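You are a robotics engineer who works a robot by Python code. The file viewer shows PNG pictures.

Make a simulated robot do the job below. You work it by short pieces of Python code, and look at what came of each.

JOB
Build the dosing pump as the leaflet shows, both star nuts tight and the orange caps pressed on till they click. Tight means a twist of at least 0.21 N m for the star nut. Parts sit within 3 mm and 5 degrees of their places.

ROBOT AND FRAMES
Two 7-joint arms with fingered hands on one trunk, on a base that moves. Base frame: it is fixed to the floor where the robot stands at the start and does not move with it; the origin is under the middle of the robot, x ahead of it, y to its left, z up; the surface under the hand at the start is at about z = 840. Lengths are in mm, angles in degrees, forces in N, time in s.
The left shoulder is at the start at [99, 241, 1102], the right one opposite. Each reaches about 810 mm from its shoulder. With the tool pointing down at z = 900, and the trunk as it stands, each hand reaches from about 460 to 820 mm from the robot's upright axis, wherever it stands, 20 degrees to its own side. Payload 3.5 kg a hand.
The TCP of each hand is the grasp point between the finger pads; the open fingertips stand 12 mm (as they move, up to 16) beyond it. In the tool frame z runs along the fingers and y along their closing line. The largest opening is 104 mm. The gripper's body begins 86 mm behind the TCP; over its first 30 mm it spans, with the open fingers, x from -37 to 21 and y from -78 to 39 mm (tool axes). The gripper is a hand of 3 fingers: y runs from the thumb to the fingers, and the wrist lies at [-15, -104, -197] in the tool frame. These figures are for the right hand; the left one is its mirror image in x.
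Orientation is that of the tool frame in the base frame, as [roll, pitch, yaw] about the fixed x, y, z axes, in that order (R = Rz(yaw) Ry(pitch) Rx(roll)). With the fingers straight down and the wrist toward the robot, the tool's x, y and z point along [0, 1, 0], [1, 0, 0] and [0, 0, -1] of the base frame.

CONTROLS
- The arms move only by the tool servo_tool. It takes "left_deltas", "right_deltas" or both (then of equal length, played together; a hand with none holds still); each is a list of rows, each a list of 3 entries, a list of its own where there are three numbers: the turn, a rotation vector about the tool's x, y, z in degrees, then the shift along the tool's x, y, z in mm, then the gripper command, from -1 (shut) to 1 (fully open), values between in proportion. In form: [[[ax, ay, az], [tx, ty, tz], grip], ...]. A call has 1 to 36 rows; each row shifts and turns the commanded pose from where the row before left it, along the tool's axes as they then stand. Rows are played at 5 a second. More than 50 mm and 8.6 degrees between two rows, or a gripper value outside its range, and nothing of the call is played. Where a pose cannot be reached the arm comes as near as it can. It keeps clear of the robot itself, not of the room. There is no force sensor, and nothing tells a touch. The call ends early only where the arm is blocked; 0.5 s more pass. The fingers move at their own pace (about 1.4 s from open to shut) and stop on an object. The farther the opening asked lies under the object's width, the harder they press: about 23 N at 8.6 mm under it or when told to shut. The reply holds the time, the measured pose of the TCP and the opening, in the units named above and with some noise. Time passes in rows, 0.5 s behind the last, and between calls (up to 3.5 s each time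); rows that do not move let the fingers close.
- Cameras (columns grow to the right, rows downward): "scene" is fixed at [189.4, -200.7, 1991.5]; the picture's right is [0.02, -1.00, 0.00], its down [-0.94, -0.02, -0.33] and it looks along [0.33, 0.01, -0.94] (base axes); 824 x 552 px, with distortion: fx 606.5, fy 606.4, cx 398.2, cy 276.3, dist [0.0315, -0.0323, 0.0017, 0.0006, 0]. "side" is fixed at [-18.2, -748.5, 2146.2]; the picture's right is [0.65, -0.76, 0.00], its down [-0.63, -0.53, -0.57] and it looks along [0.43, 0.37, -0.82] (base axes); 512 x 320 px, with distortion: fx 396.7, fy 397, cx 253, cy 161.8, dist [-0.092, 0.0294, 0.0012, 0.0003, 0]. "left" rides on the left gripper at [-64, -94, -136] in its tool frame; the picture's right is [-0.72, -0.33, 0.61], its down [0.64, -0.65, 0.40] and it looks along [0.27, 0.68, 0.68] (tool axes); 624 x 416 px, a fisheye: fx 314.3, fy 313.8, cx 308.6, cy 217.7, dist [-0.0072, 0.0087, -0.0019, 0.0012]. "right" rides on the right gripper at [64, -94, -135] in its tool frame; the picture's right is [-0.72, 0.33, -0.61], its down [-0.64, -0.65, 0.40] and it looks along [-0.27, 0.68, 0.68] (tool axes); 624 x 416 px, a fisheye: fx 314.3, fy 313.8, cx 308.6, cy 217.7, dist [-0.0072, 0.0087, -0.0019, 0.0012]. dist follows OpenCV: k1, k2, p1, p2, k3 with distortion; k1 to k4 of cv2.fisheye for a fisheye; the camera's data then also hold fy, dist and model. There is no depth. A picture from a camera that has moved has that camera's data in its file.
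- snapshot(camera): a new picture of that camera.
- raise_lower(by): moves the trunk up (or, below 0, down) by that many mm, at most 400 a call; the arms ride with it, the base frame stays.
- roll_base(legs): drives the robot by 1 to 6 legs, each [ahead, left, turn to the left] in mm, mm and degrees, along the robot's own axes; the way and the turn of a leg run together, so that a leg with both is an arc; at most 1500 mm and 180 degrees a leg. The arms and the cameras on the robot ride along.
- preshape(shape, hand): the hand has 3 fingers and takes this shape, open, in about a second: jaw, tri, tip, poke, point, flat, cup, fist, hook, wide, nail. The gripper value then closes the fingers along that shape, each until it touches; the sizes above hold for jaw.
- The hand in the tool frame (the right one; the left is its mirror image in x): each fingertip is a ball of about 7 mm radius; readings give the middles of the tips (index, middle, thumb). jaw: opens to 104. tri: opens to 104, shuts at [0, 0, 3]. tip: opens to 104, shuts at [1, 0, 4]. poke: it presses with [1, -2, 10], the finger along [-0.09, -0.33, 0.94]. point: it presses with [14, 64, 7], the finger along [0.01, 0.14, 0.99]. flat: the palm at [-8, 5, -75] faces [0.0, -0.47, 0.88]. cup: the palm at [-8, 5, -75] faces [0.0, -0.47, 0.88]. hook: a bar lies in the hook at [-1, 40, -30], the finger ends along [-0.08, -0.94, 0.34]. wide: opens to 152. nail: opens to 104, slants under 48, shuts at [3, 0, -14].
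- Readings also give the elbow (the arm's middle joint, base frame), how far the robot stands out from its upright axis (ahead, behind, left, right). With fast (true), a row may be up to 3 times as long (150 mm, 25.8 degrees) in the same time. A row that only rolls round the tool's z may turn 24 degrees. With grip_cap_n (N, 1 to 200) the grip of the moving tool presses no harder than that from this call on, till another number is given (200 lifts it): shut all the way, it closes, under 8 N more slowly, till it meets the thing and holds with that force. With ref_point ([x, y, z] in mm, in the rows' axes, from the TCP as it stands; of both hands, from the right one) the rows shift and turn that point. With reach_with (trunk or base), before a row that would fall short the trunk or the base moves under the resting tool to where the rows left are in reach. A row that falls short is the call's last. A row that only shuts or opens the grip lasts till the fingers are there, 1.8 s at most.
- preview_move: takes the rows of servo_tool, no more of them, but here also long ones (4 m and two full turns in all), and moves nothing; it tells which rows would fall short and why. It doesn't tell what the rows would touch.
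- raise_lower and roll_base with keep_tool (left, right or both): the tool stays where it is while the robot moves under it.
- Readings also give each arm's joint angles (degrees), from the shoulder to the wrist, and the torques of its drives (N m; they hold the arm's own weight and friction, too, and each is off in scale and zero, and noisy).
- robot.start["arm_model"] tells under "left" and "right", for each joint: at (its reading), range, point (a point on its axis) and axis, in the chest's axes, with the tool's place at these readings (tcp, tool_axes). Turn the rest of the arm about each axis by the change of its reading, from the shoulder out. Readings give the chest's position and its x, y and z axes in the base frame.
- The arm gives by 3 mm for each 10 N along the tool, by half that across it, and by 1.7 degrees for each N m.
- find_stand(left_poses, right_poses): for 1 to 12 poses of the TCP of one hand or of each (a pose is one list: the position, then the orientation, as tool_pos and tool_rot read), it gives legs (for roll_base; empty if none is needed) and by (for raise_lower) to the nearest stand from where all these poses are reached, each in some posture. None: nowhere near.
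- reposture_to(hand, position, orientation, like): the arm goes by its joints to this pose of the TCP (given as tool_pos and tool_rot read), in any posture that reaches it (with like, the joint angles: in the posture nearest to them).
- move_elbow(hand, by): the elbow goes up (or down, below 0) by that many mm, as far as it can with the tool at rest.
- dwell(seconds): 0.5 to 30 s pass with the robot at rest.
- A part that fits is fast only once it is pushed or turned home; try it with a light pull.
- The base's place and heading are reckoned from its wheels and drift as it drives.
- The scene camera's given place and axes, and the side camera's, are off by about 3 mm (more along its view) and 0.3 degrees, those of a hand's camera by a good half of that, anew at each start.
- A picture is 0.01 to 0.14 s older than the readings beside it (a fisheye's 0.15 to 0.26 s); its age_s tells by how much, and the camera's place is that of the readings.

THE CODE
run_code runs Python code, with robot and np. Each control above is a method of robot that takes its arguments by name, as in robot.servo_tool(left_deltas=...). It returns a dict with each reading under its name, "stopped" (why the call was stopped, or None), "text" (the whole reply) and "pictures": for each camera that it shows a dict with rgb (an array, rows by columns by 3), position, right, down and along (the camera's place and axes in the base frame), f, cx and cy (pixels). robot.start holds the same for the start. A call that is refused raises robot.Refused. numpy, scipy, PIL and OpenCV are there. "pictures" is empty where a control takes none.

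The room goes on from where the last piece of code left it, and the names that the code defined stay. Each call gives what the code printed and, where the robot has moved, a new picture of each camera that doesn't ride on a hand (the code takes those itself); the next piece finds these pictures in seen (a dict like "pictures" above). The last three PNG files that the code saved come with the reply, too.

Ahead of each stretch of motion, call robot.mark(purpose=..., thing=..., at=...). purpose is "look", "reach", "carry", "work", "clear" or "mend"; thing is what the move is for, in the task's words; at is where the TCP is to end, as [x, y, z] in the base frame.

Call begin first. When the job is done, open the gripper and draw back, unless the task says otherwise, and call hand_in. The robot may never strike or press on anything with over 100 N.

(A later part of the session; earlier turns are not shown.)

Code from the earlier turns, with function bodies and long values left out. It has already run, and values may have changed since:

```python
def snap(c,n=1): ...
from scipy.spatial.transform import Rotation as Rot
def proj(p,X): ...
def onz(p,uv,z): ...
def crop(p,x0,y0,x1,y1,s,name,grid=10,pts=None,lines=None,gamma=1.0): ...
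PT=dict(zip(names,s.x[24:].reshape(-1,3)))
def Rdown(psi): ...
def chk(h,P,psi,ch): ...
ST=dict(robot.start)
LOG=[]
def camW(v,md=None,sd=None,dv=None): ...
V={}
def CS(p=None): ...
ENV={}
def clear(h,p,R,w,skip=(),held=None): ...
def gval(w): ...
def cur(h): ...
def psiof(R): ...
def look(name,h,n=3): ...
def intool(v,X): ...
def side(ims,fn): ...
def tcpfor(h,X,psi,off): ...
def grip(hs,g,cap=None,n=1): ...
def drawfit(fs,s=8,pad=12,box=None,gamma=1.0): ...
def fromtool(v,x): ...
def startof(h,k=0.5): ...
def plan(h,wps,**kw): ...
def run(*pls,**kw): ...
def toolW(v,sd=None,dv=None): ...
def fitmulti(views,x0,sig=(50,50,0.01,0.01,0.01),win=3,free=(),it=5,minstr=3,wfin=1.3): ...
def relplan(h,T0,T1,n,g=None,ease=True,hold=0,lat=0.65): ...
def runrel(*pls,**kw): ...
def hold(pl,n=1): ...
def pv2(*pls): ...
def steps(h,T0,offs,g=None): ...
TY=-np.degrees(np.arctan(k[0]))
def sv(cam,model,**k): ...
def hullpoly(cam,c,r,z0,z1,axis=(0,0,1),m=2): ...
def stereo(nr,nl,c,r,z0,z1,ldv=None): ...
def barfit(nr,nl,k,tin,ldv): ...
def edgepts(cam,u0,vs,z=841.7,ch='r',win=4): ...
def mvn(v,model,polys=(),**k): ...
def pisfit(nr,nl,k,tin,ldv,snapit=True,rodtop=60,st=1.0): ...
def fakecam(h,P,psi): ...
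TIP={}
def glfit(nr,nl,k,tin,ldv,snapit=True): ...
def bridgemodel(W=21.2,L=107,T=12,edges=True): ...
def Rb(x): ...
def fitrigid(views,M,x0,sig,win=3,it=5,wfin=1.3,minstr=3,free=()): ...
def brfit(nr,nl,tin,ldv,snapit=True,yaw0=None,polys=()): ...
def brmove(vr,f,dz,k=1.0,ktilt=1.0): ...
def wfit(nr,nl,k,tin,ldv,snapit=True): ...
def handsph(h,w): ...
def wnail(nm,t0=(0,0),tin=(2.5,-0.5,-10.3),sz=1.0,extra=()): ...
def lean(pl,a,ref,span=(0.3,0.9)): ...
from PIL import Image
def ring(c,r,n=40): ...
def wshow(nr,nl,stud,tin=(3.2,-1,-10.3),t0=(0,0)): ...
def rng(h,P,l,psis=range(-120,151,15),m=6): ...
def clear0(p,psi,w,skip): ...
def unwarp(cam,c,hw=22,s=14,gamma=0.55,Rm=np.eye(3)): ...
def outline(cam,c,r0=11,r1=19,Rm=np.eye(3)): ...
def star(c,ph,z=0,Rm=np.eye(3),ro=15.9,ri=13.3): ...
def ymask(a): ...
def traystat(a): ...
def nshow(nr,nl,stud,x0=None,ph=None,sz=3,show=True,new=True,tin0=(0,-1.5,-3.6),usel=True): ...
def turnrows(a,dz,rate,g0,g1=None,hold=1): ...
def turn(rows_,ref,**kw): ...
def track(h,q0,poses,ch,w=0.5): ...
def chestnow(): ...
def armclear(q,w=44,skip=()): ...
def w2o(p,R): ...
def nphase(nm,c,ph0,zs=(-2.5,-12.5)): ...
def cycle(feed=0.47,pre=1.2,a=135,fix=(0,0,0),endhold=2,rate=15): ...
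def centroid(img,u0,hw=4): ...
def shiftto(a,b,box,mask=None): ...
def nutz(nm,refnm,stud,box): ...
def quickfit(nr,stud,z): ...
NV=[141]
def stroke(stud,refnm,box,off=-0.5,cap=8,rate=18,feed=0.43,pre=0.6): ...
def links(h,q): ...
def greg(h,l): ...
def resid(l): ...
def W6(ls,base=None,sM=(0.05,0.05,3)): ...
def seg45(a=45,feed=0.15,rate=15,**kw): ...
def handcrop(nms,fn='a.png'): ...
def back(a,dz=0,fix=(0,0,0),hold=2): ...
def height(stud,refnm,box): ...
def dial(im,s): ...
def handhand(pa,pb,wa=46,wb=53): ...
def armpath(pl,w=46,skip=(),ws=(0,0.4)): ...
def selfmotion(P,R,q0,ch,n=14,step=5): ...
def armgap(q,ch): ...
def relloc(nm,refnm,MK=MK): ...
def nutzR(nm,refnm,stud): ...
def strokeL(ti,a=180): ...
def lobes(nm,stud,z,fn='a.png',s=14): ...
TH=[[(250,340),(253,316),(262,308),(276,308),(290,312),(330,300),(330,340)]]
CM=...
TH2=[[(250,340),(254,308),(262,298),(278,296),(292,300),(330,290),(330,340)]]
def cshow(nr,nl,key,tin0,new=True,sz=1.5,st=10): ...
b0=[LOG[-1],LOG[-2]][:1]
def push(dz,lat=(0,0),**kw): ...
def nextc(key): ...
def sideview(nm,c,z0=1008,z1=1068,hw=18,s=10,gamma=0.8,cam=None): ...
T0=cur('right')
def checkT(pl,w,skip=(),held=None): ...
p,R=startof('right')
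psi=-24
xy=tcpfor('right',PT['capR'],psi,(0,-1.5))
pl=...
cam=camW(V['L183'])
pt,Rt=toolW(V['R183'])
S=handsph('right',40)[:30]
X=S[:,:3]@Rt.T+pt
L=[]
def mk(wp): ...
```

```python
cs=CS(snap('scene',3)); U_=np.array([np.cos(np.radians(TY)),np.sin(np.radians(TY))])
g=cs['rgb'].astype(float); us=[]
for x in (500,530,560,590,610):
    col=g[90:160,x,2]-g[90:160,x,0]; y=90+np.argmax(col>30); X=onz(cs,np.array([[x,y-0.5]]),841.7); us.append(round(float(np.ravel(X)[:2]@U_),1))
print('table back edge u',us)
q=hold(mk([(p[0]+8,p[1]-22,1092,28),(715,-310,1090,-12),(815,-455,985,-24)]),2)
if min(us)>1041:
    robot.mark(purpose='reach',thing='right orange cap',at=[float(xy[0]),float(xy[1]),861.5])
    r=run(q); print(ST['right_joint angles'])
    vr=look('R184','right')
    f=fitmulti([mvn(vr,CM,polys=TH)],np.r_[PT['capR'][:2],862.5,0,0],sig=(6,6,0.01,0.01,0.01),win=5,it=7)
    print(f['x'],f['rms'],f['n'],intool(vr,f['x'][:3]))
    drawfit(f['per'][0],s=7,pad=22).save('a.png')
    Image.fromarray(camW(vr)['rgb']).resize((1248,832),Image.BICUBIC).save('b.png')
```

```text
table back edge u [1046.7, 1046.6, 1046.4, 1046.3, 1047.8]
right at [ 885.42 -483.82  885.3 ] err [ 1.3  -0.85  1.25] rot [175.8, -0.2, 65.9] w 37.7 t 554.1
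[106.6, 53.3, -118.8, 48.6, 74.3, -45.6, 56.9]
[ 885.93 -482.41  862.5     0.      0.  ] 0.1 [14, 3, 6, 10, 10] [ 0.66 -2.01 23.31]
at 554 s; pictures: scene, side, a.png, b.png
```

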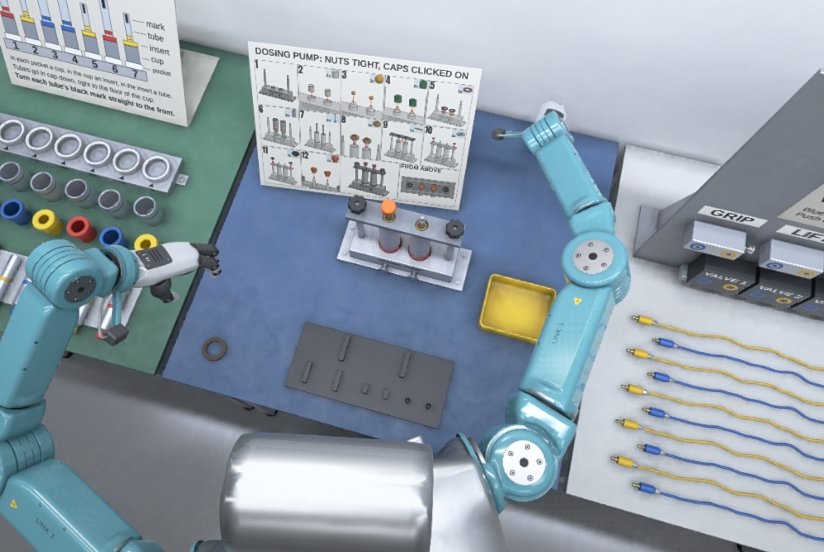

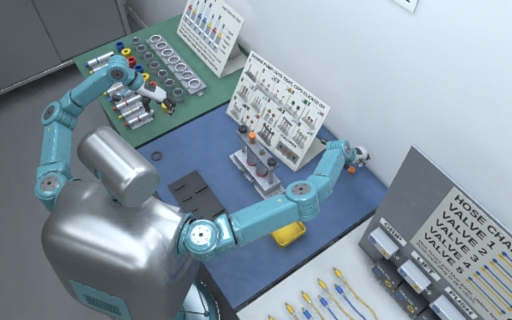

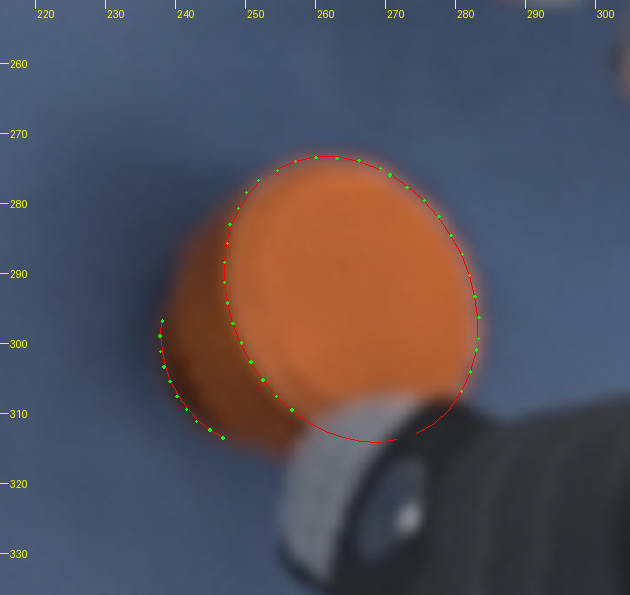

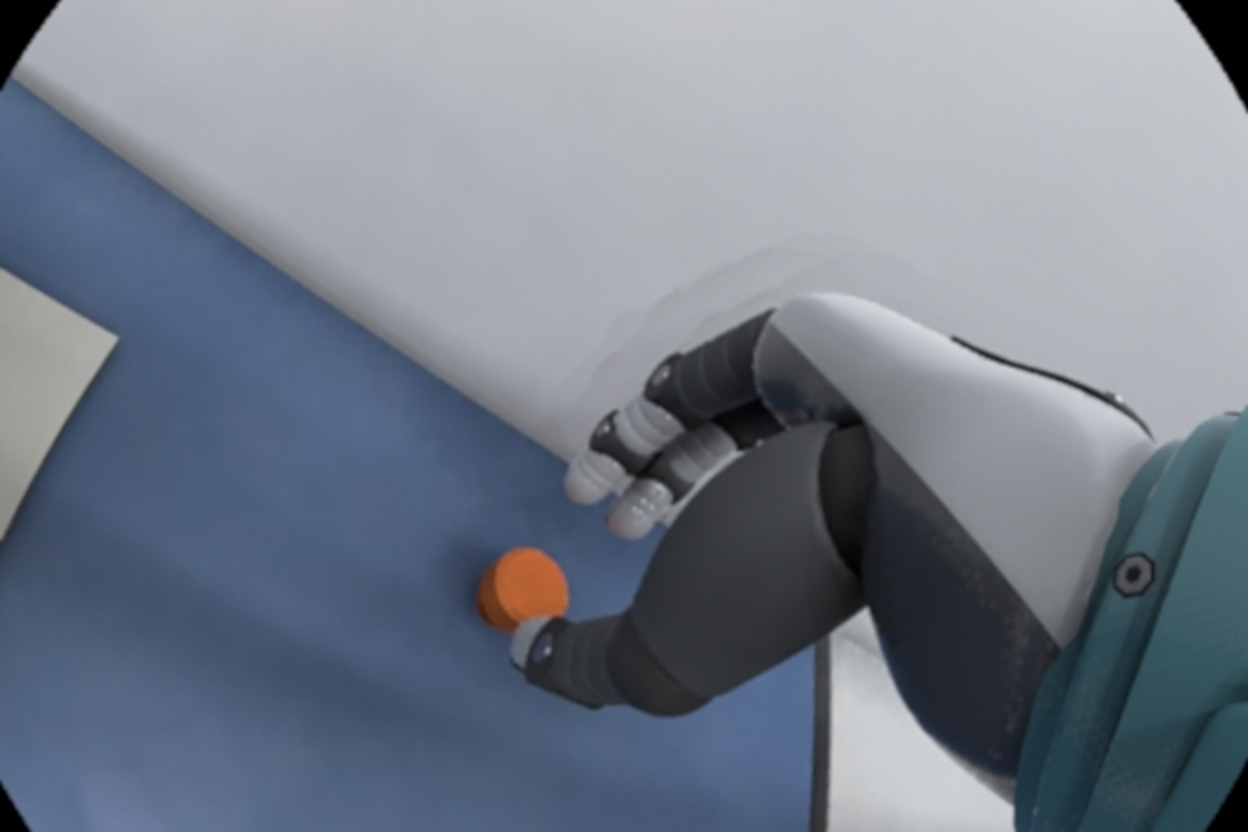

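```python
f2=fitmulti([mvn(vr,CM,polys=TH)],np.r_[f['x'][:3],0,0],sig=(6,6,3,0.01,0.01),win=3,it=5); print(intool(vr,f2['x'][:3]),f2['sd'])
T0=cur('right'); ti=intool(vr,f['x'][:3]); d=T0[1]@(ti-np.array([0.1,-1.2,-2.4])); print(d)
print(clear('right',T0[0]+d,T0[1],38,skip=('capR','table'))[:2])
r=runrel(relplan('right',T0,(T0[0]+d,T0[1]),4,hold=2,lat=1.0))
vr=look('R185','right'); TH3=[[(250,340),(253,310),(262,304),(276,304),(290,306),(330,296),(330,340)]]
f=fitmulti([mvn(vr,CM,polys=TH3)],np.r_[f['x'][:3],0,0],sig=(6,6,1,0.01,0.01),win=4,it=6)
print(f['x'],f['rms'],f['n'],intool(vr,f['x'][:3]))
drawfit(f['per'][0],s=7,pad=22).save('a.png')
```

```text
[ 0.79 -2.21 22.94] [0.21 0.27 0.46 0.01 0.01]
[  1.24   0.15 -25.7 ]
[(10.9, 'wall', 15), (22.1, 'leaflet', 37)]
right at [ 885.22 -482.82  860.  ] moved [ -0.2   1.  -25.3] asked [  1.24   0.15 -25.7 ] rot [175.8, -0.2, 65.9] w 37.7 t 555.5
[ 884.2  -481.76  863.38    0.      0.  ] 0.15 [17, 4, 6, 10, 8] [ 0.1  -0.86 -3.38]
at 556 s; pictures: scene, side, a.png
```

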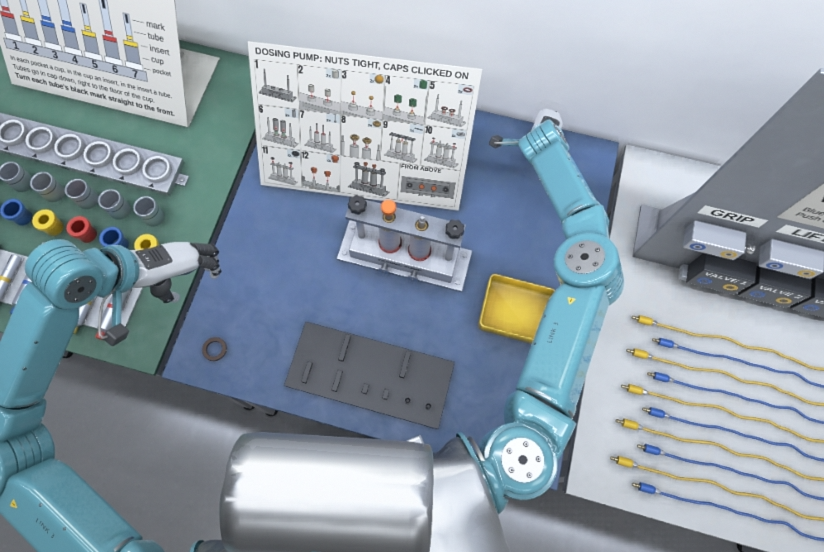

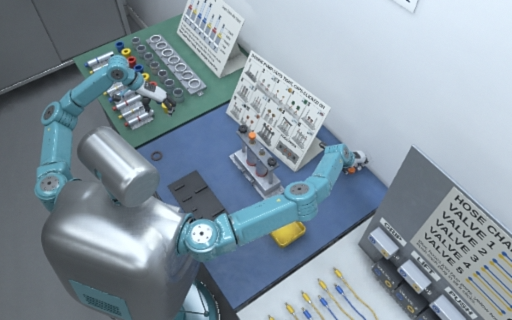

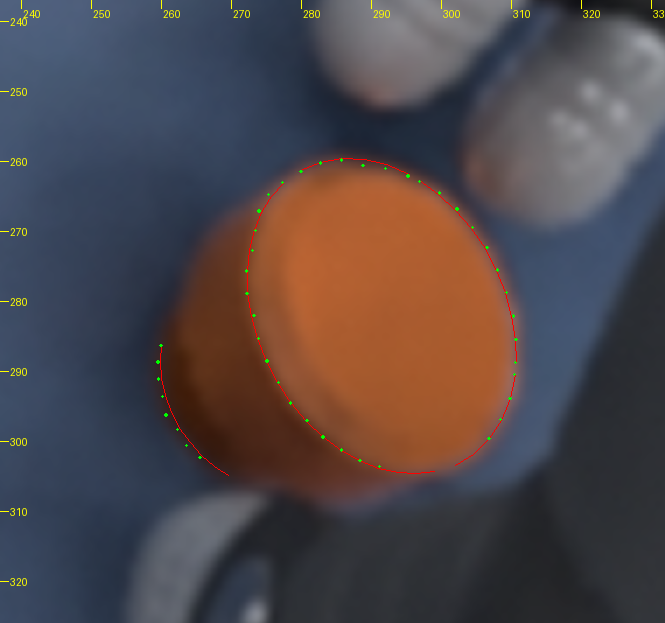

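```python
r=grip(['right'],-1,cap=12)
robot.mark(purpose='carry',thing='right orange cap',at=[float(TIP['barR'][0]),float(TIP['barR'][1]),1052.0])
T0=cur('right')
r=runrel(steps('right',T0,[(0,0,0),(-0.3,0,5),(-3,0,15),(-7,0,25),(-9,0,30),(-9,0,30)]))
vr=look('R186','right'); print(ST['right_fingertips'])
f=fitmulti([mvn(vr,CM,polys=TH2)],np.r_[fromtool(vr,(0,-0.8,-3.4)),0,0],sig=(6,6,0.5,15,15),win=4,it=6)
print(f['x'],f['sd'],f['rms'],f['n'],intool(vr,f['x'][:3]))
drawfit(f['per'][0],s=7,pad=22).save('a.png')
```

```text
right w 19.2 [[8.3, 14.9, 3.7], [-8.7, 16.5, 4.9], [-0.2, -18.9, 2.9]] [ 885.12 -483.02  860.1 ] [175.8, -0.2, 65.9] t 556.8
right at [ 876.72 -483.03  889.6 ] moved [-8.4  -0.01 29.5 ] asked [-9.  0. 30.] rot [175.8, -0.2, 65.9] w 18.5 t 558.4
[[8.3, 14.9, 3.7], [-9.0, 14.4, 3.0], [0.2, -17.8, 2.5]]
[ 876.08 -482.69  893.01   -0.45    2.2 ] [0.26 0.28 0.39 0.47 0.98] 0.25 [12, 2, 6, 10, 5] [-0.14  0.3  -3.51]
at 558 s; pictures: scene, side, a.png
```

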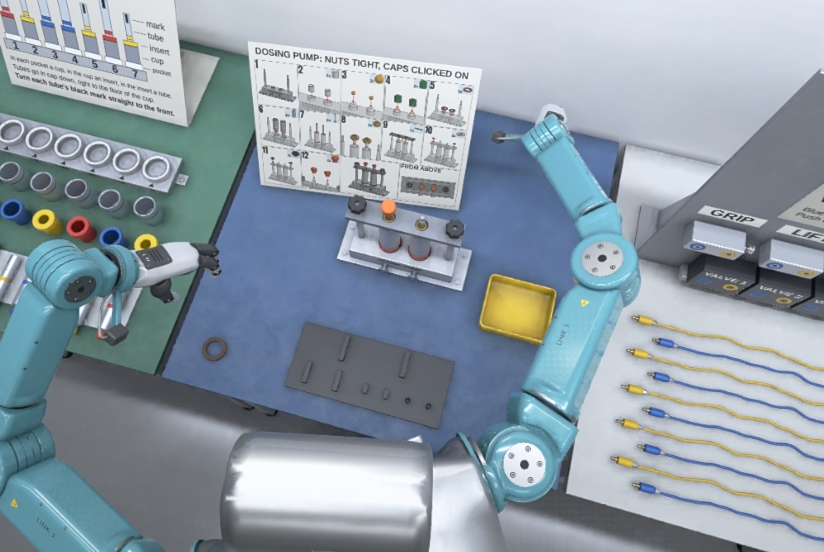

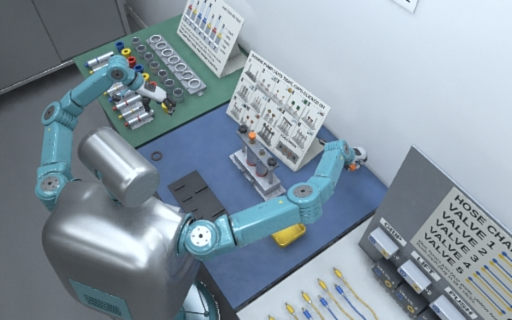

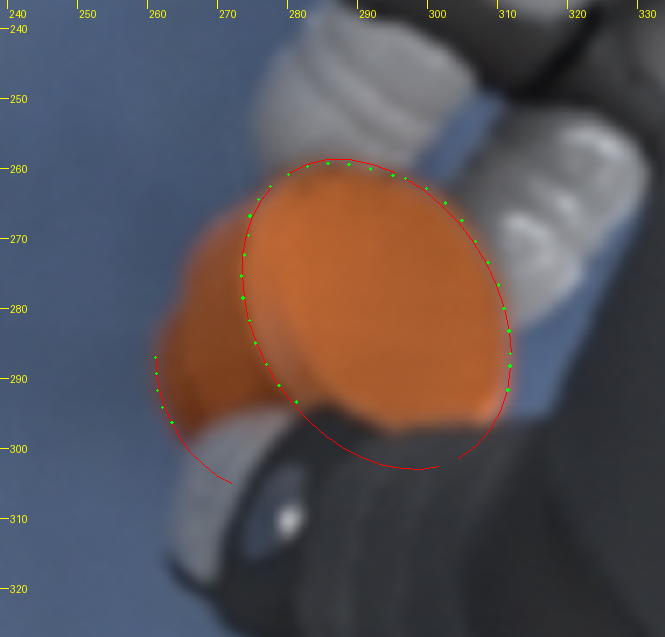

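```python
tin=intool(vr,f['x'][:3]); at_=toolW(vr)[1].T@f['axis']
rv=np.cross(at_,[0,0,-1]); rv=np.degrees(rv/np.linalg.norm(rv)*np.arcsin(np.linalg.norm(rv))); print(rv)
rv=np.array([0.85*rv[0],0.85*rv[1],0]); psi=10
xy=tcpfor('right',TIP['barR'],psi,tin[:2]); p,R=startof('right')
held=np.array([[tin[0],tin[1],3,13.5],[tin[0],tin[1],9,8.5]])
zh=1042.2+4.5+20.8+tin[2]
pl=plan('right',[(835,-470,965,-24),(735,-335,1088,-14),(655,-255,1092,4),(xy[0]+3,xy[1]-3,zh+14,psi),(xy[0],xy[1],zh,psi)],slow=(15,8),vmax=38,acc=11)
# keep the present lean, ending with the lean that levels the cap
n=len(pl['poses']); a0=np.degrees(Rot.from_matrix(Rdown(psiof(R)).T@R).as_rotvec()); P2=[]
for i,(q_,R_) in enumerate(pl['poses']):
    t=(i+1)/n; R0=Rdown(psiof(R_)); R2=R0@Rot.from_rotvec(np.radians(a0*(1-t)+rv*t)).as_matrix(); P2.append((q_+t*(R0@tin-R2@tin),R2))
pl['poses']=P2; pl=hold(pl,2); print(pl['poses'][-1][1]@at_,pl['poses'][-1][0]+pl['poses'][-1][1]@tin)
c_=checkT(pl,18,skip=('capR','table','rodR'),held=held); armpath(pl); ok=pv2(pl)
pe,Re=pl['poses'][-1]; print('seated, open',clear('right',pe-[0,0,15],Re,40,skip=('rodR','capR'))[:3])
if ok and c_>10:
    r=run(pl); ENV.pop('capR',None); print(ST['right_joint angles'])
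    n=NV[-1]=187; f=cshow('R187','L187','barR',tin)
```

```text
[-5.99  1.56  0.  ]
[0.01 0.01 1.  ] [ 629.28 -235.12 1067.5 ]
[(28.2, 'capLon', 19, 0), (30.7, 'leaflet', 0.5, 37), (31.6, 'wall', 0.5, 15), (35.4, 'bridge', 19, 43), (36.1, 'nutRon', 19, 42)]
  w 0 arm clearance (104, 'leaflet') last q [ 143.   63. -113.  125.   73.  -78.   76.] maxerr 0.0 min margin 18 q2 max 66
  w 0.4 arm clearance (104, 'leaflet') last q [128.  65. -96. 125.  71. -85.  73.] maxerr 0.0 min margin 18 q2 max 69
['every row is in reach']
seated, open [(24.6, 'bridge', 20), (27.2, 'capLon', 0), (30.5, 'nutRon', 20)]
right at [ 629.16 -234.88 1062.4 ] err [-0.09  0.01 -1.58] rot [175.1, -1.1, 100.0] w 17.7 t 562.7
[139.0, 63.5, -108.2, 125.1, 72.8, -80.5, 74.9]
R187 dv [ 0.12 -1.21  0.52  0.01 -0.   -0.08] sd [0.18 0.18 0.29] rms 0.15 [24, 24, 24, 24, 63, 64, 66, 27, 45, 24, 12]
L187 dv [-0.64 -0.49  0.65  0.04 -0.01 -0.1 ] sd [0.53 0.45 0.59] rms 0.15 [24, 24, 24, 22, 77, 94, 65, 16, 56, 27, 9]
top [ 628.68 -235.92 1067.51] tilt [-0.34 -0.47] 0.21 [11, 2, 6, 10, 5, 15, 3, 6, 10, 17] tool [ 0.45 -0.21 -3.82] 
 top-tip [-0.6  -0.8  25.31] bottom-tip [-0.43 -0.92  4.51] w 17.7
at 563 s; pictures: scene, side, a.png, b.png
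```

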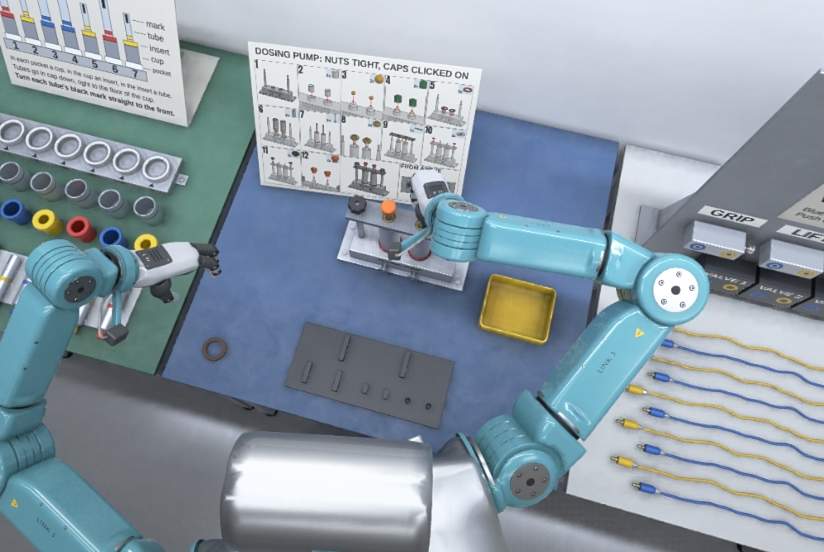

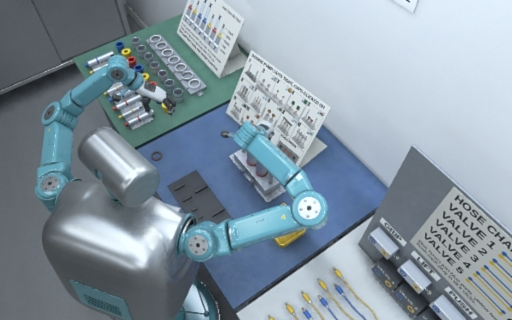

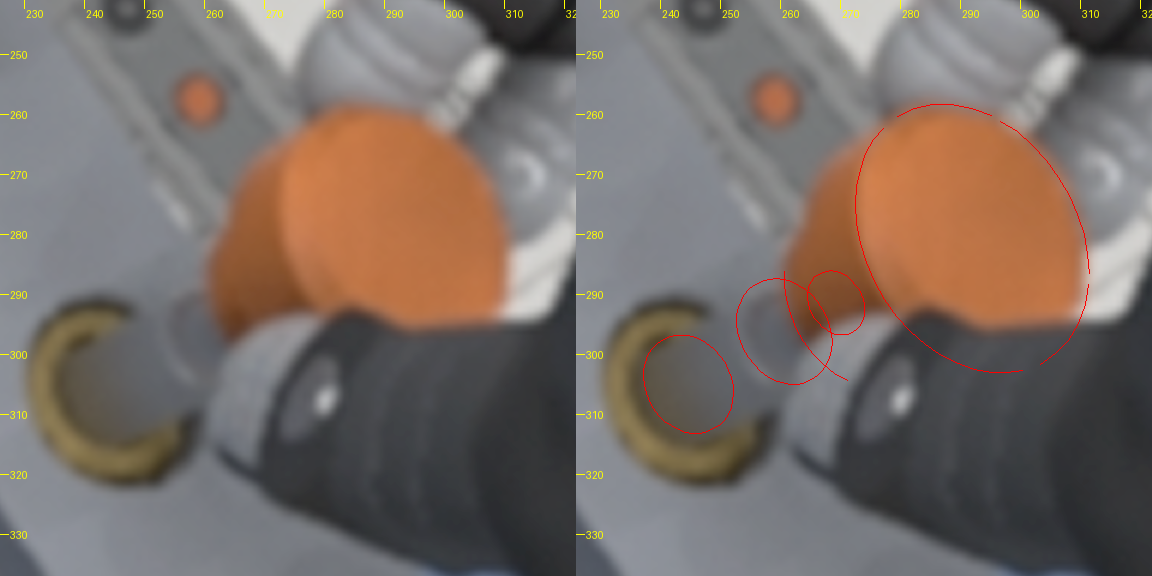

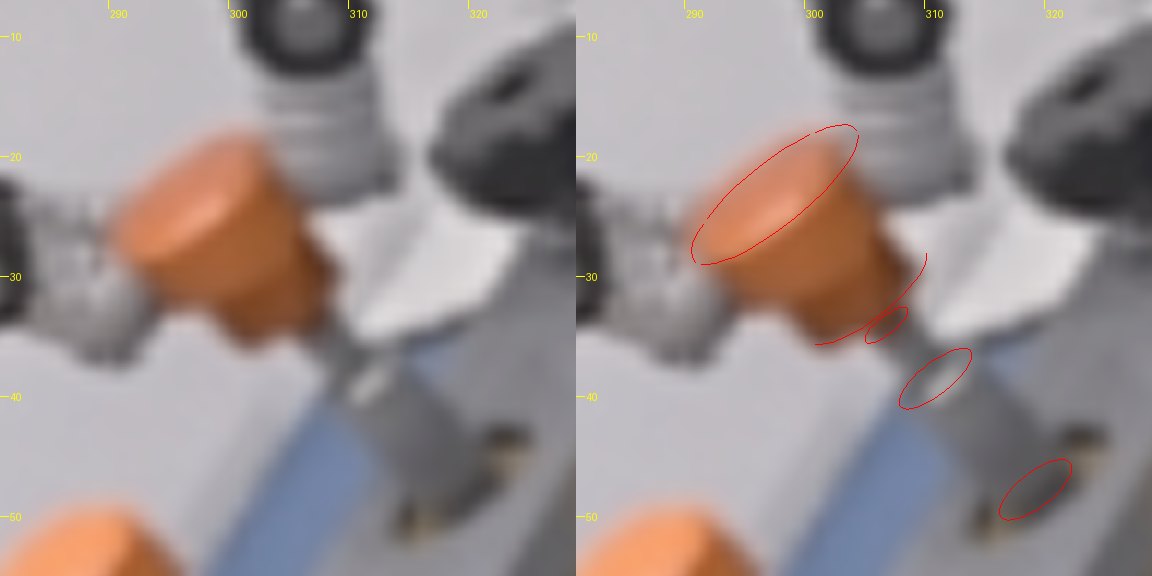

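```python
T0=cur('right'); b0=[LOG[-1]]; tin=intool(V['R187'],f['x'][:3])
r=runrel(steps('right',T0,[(0.2,0.6,-2),(0.2,0.6,-4.3),(0.2,0.6,-6.5),(0.2,0.6,-8.5),(0.2,0.6,-8.5)]))
x=W6(LOG[-1],b0)[0]; print(x); f=nextc('barR')
if x[2]<2.5 and f['x'][2]<1060.5:
    robot.mark(purpose='work',thing='right orange cap',at=[float(TIP['barR'][0]),float(TIP['barR'][1]),1050.0])
    e=np.array([629.0,-235.4])-f['x'][:2]
    x=push(f['x'][2]-1055.1+2.5,tuple(0.5*e),grip_cap_n=30); f=nextc('barR')
```

```text
right at [ 628.87 -235.98 1054.  ] moved [-0.3 -1.1 -8.4] asked [ 0.2  0.6 -8.5] rot [175.3, -1.2, 99.9] w 17.7 t 563.8
[-0.34 -0.69  0.27  0.01  0.01  0.09]
R188 dv [ 0.97 -0.42  1.24  0.03 -0.03 -0.1 ] sd [0.17 0.17 0.28] rms 0.15 [24, 24, 24, 24, 59, 68, 66, 27, 45, 24, 12]
L188 dv [-0.63 -0.53  0.71  0.05 -0.02 -0.1 ] sd [0.53 0.45 0.6 ] rms 0.15 [24, 24, 24, 23, 76, 96, 65, 16, 56, 27, 8]
top [ 628.63 -235.2  1059.73] tilt [-0.88  0.22] 0.45 [12, 2, 6, 10, 5, 11, 4, 6, 10, 15] tool [ 0.56 -0.44 -4.18] 
 top-tip [-0.65 -0.08 17.53] bottom-tip [-0.73 -0.4  -3.27] w 17.7
right at [ 629.86 -234.68 1051.4 ] moved [ 1.   1.3 -2.6] asked [ 0.19 -0.1  -7.13] rot [175.0, -1.3, 99.9] w 15.3 t 564.6
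   wrench [-0.28 -0.41  5.25  0.01  0.02  0.05]
R189 dv [ 0.24 -0.88 -0.2   0.   -0.01 -0.07] sd [0.16 0.17 0.26] rms 0.15 [24, 23, 24, 24, 61, 66, 65, 26, 44, 24, 12]
L189 dv [-0.49 -0.22  1.57  0.02 -0.02 -0.09] sd [0.52 0.43 0.58] rms 0.2 [24, 24, 24, 24, 78, 96, 65, 16, 56, 27, 8]
top [ 630.32 -235.14 1055.64] tilt [-0.09  1.89] 0.29 [10, 3, 6, 10, 5, 17, 4, 6, 10, 19] tool [ 0.04  0.82 -4.01] 
 top-tip [ 1.04 -0.02 13.44] bottom-tip [ 0.35 -0.05 -7.35] w 15.3
at 565 s; pictures: scene, side, a.png, b.png
```

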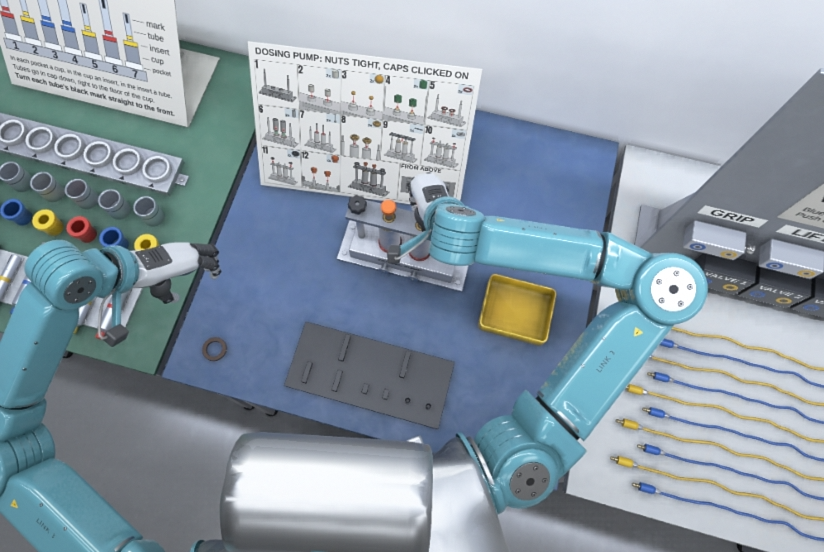

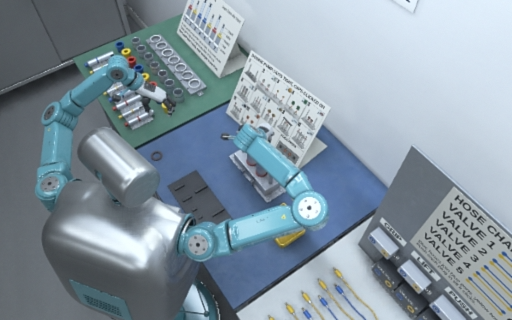

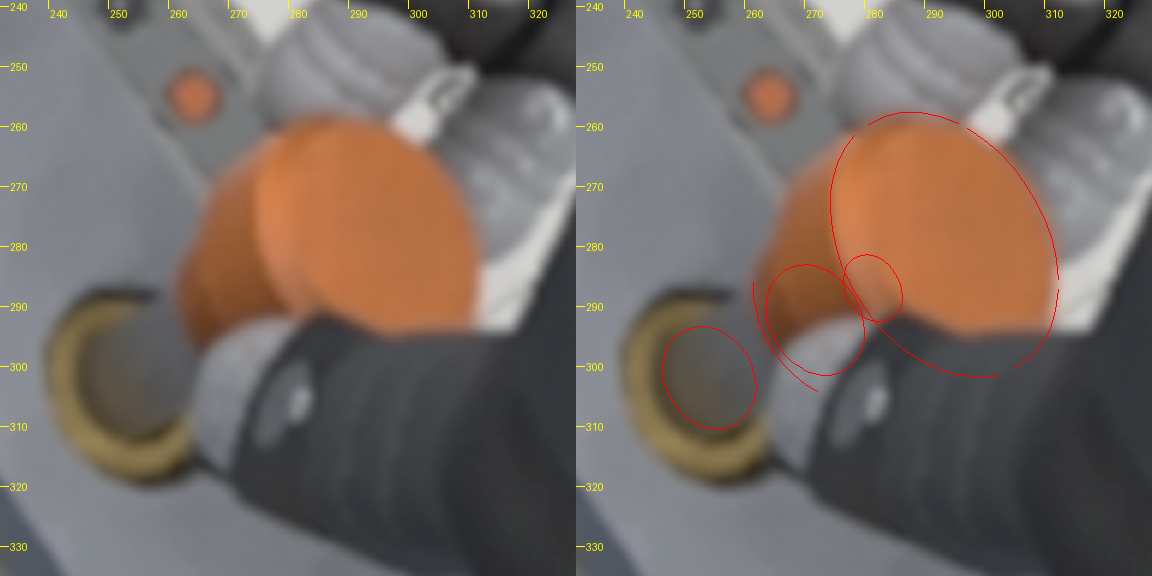

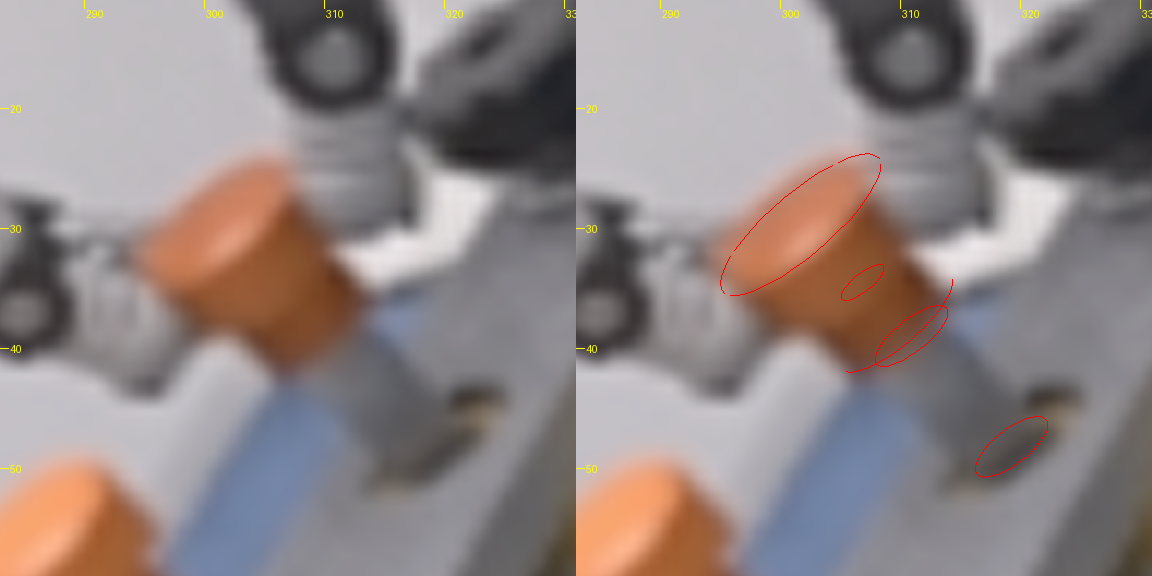

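```python
x=push(7.0,(-0.8,-0.3)); f=nextc('barR'); tot=np.array([-0.8,-0.3,-7.0])
if x[2]<20:
    lat=np.clip(0.35*x[:2],-1,1); dz=float(np.clip((24-x[2])*7/max(x[2]-5.25,7),2,7)); x=push(dz,tuple(lat)); tot+=np.r_[lat,-dz]; f=nextc('barR')
print(tot)
```

```text
right at [ 628.56 -234.98 1050.6 ] moved [-1.3 -0.3 -0.8] asked [-0.8 -0.3 -7. ] rot [174.5, -1.3, 99.9] w 15.8 t 565.2
   wrench [-1.7  -1.78 15.95  0.   -0.01 -0.03]
R190 dv [ 0.03 -0.03 -0.35  0.02  0.   -0.09] sd [0.16 0.17 0.26] rms 0.15 [24, 24, 24, 24, 57, 66, 65, 27, 43, 24, 11]
L190 dv [-0.4   0.37  1.36  0.02 -0.02 -0.07] sd [0.52 0.43 0.57] rms 0.15 [24, 24, 24, 24, 76, 97, 65, 16, 56, 27, 8]
top [ 629.92 -234.88 1055.  ] tilt [-0.56  1.59] 0.34 [12, 3, 6, 10, 5, 18, 4, 6, 10, 18] tool [-0.39  1.2  -4.59] 
 top-tip [ 0.64  0.24 12.8 ] bottom-tip [ 0.06  0.04 -7.99] w 15.8
right at [ 628.06 -233.48 1049.  ] moved [-0.5  1.5 -1.6] asked [-0.6  -0.62 -5.27] rot [174.1, -1.6, 100.0] w 16.0 t 565.9
   wrench [-2.17 -2.04 24.6  -0.   -0.01 -0.08]
R191 dv [ 0.39 -1.11  0.14 -0.01  0.   -0.08] sd [0.17 0.17 0.28] rms 0.15 [24, 24, 24, 24, 61, 66, 64, 27, 43, 24, 10]
L191 dv [-0.04  0.12  0.4   0.03 -0.01 -0.06] sd [0.53 0.44 0.59] rms 0.2 [24, 24, 24, 23, 81, 97, 64, 16, 56, 27, 8]
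top [ 626.83 -234.27 1055.59] tilt [-1.74 -7.48] 0.24 [2, 2, 6, 10, 6, 15, 3, 6, 10, 20] tool [ 0.94 -1.14 -6.24] 
 top-tip [-2.45  0.85 13.39] bottom-tip [ 0.26  0.22 -7.22] w 16.0
[ -1.4   -0.92 -12.27]
at 566 s; pictures: scene, side, a.png, b.png
```

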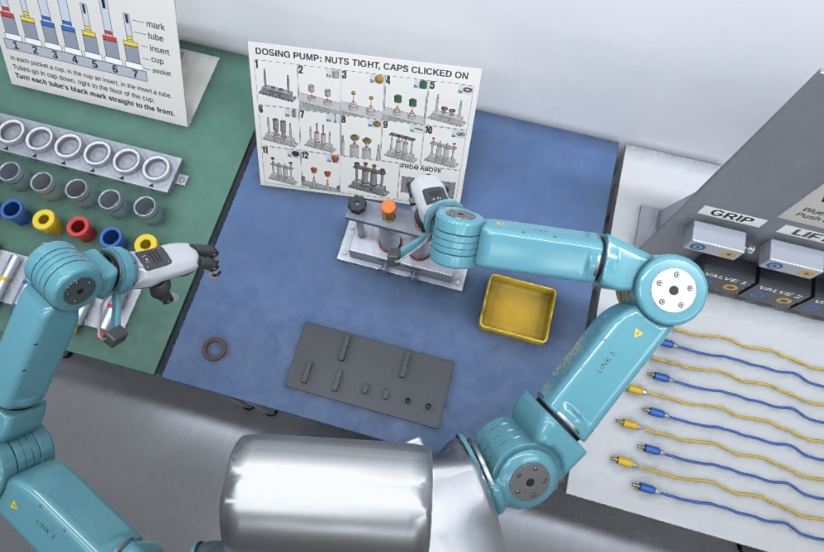

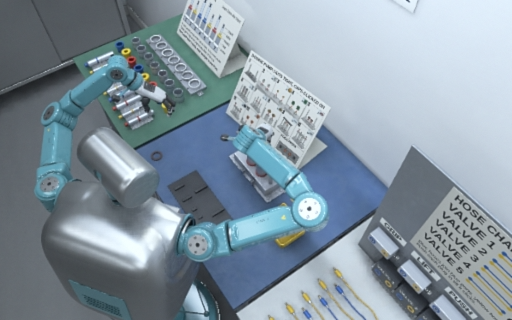

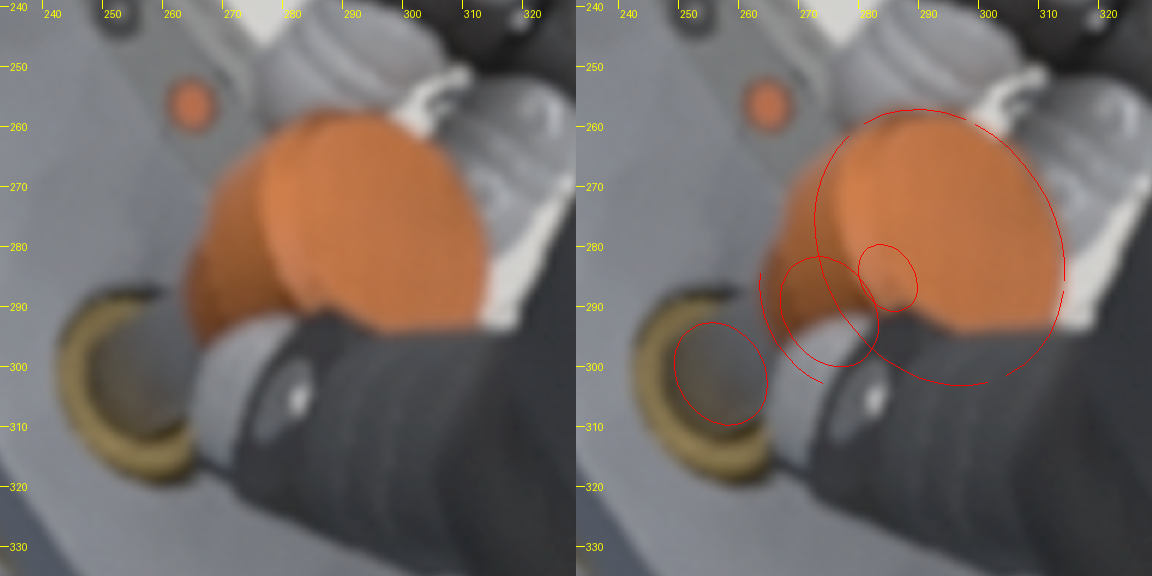

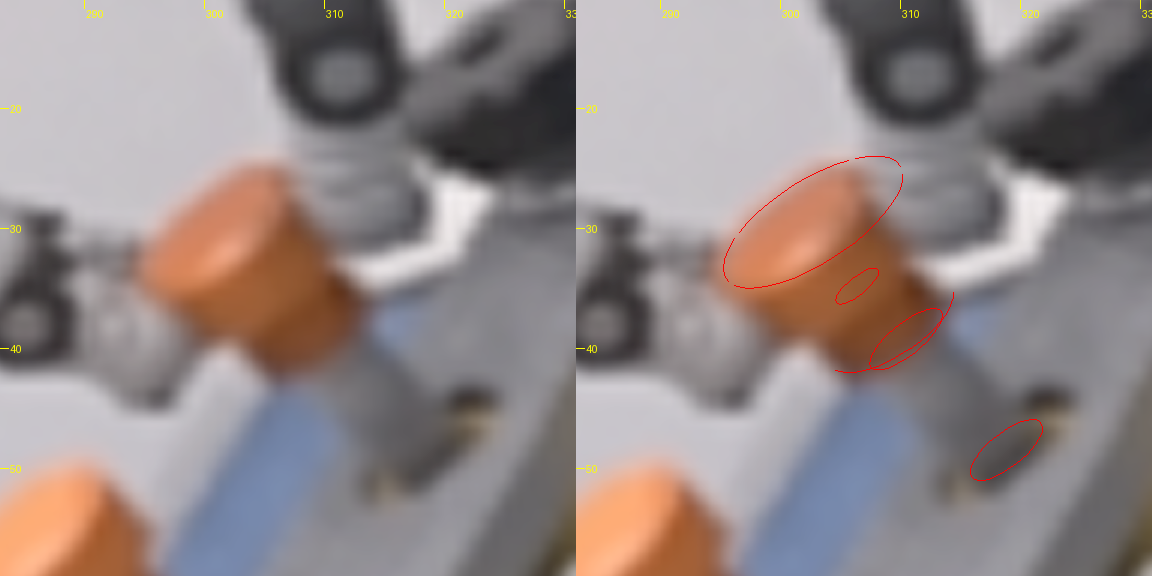

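```python
print(cur('right'))
print(W6(LOG[-1],b0))
```

```text
(array([ 628.06, -233.48, 1049.  ]), array([[-0.17,  0.98,  0.1 ],
       [ 0.98,  0.17,  0.05],
       [ 0.03,  0.1 , -0.99]]))
(array([-2.17, -2.04, 24.6 , -0.  , -0.01, -0.08]), array([0.66, 0.5 , 0.83, 0.05, 0.05, 0.09]))
at 566 s; pictures: none, as the robot has not moved
```

```python
robot.mark(purpose="work",thing="right orange cap (light pull check)",at=[629,-233,1056])
r=runrel(steps('right',cur('right'),[(0.3,0.2,3),(0.7,0.45,7),(1.1,0.7,11),(1.4,0.9,15),(1.4,0.9,18),(1.4,0.9,20),(1.4,0.9,21),(1.4,0.9,21),(1.4,0.9,21)]),grip_cap_n=14)
print(W6(LOG[-1],b0))
f=nextc('barR')
```

```text
right at [ 631.06 -233.68 1056.5 ] moved [ 3.  -0.2  7.5] asked [ 1.4  0.9 21. ] rot [175.2, -1.2, 99.8] w 16.1 t 567.9
(array([ 0.87,  0.31, -2.29,  0.01,  0.03,  0.01]), array([0.65, 0.49, 0.83, 0.05, 0.05, 0.09]))
R192 dv [-0.44 -0.68 -1.05  0.01  0.   -0.04] sd [0.17 0.17 0.27] rms 0.1 [24, 24, 24, 24, 54, 65, 65, 27, 44, 24, 12]
L192 dv [-0.75  0.14  0.84  0.04 -0.01 -0.1 ] sd [0.52 0.44 0.59] rms 0.15 [24, 24, 24, 23, 78, 95, 66, 16, 56, 27, 8]
top [ 630.54 -234.58 1059.55] tilt [-1.91  3.08] 0.38 [12, 3, 6, 10, 4, 9, 4, 6, 10, 16] tool [ 0.16  0.48 -3.64] 
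 top-tip [ 1.26  0.54 17.35] bottom-tip [ 0.14 -0.15 -3.41] w 16.1
at 568 s; pictures: scene, side, a.png, b.png
```

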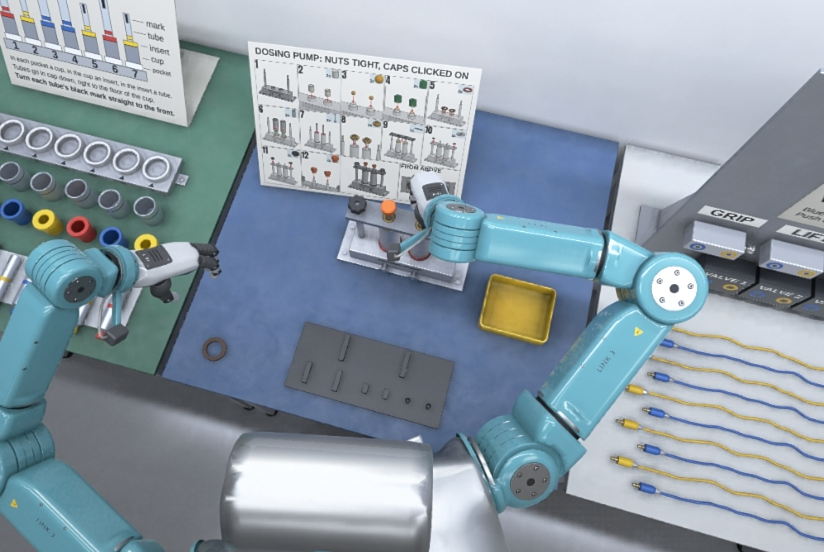

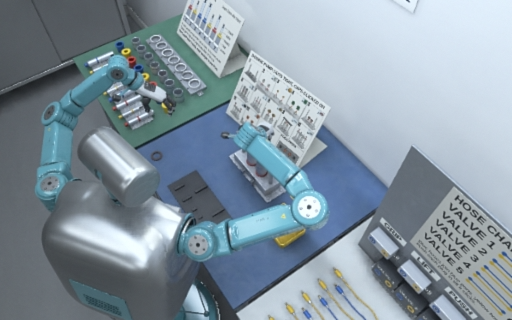

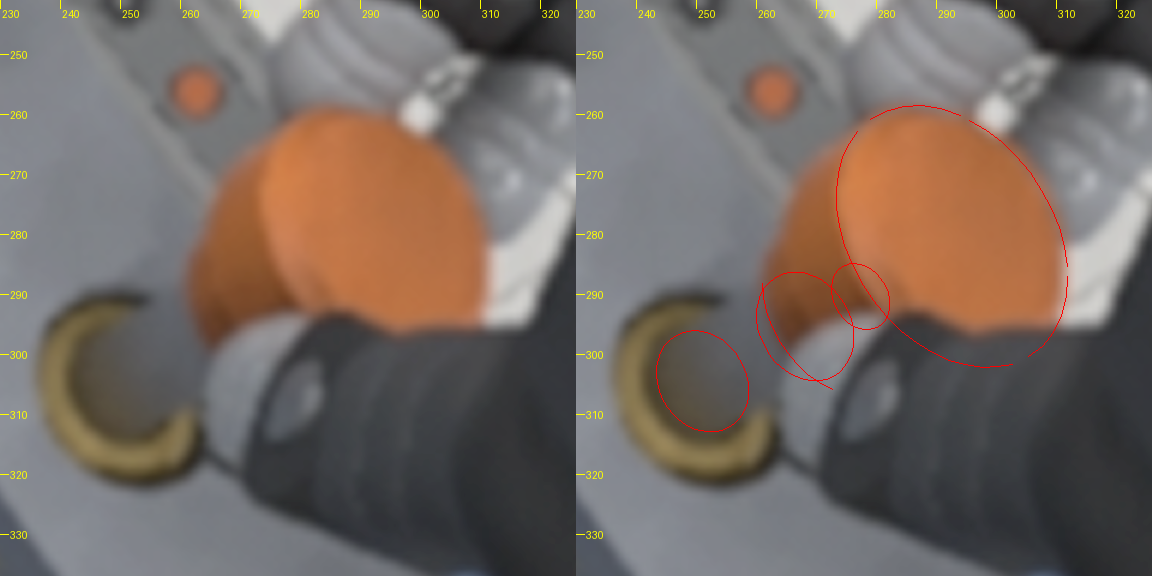

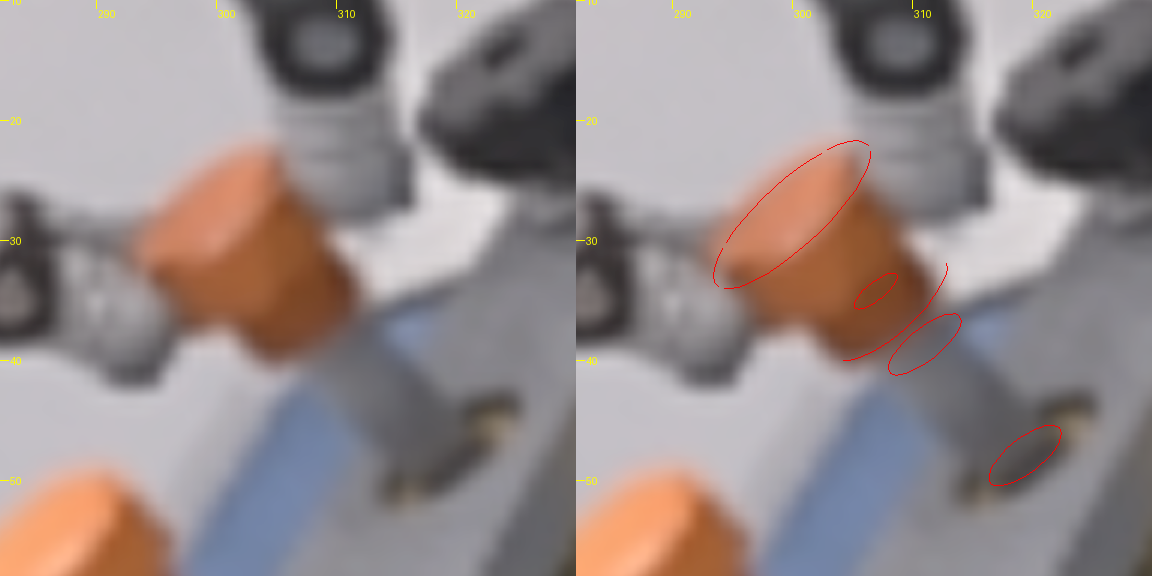

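```python
robot.mark(purpose="work",thing="right orange cap (piston back down)",at=[630,-233,1051])
r=runrel(steps('right',cur('right'),[(-0.2,-0.1,-2.5),(-0.5,-0.2,-5.5),(-0.7,-0.3,-7.5),(-0.7,-0.3,-8),(-0.7,-0.3,-8)]))
print(W6(LOG[-1],b0))
f=nextc('barR')
```

```text
right at [ 629.26 -234.78 1051.2 ] moved [-1.8 -1.1 -5.3] asked [-0.7 -0.3 -8. ] rot [174.8, -1.2, 99.9] w 16.4 t 569.0
(array([-0.46, -0.76,  5.41,  0.  , -0.  ,  0.02]), array([0.66, 0.49, 0.83, 0.05, 0.05, 0.09]))
R193 dv [ 0.11 -0.11 -0.4   0.01  0.   -0.07] sd [0.16 0.17 0.26] rms 0.15 [24, 24, 24, 24, 62, 67, 65, 27, 44, 24, 11]
L193 dv [-0.62  0.13  0.88  0.04 -0.01 -0.09] sd [0.52 0.44 0.59] rms 0.15 [24, 24, 24, 22, 80, 95, 65, 16, 56, 27, 8]
top [ 629.65 -234.67 1055.18] tilt [-0.83  1.42] 0.32 [12, 3, 6, 10, 5, 17, 4, 6, 10, 19] tool [-0.04  0.7  -4.09] 
 top-tip [ 0.37  0.45 12.98] bottom-tip [-0.15  0.15 -7.82] w 16.4
at 569 s; pictures: scene, side, a.png, b.png
```

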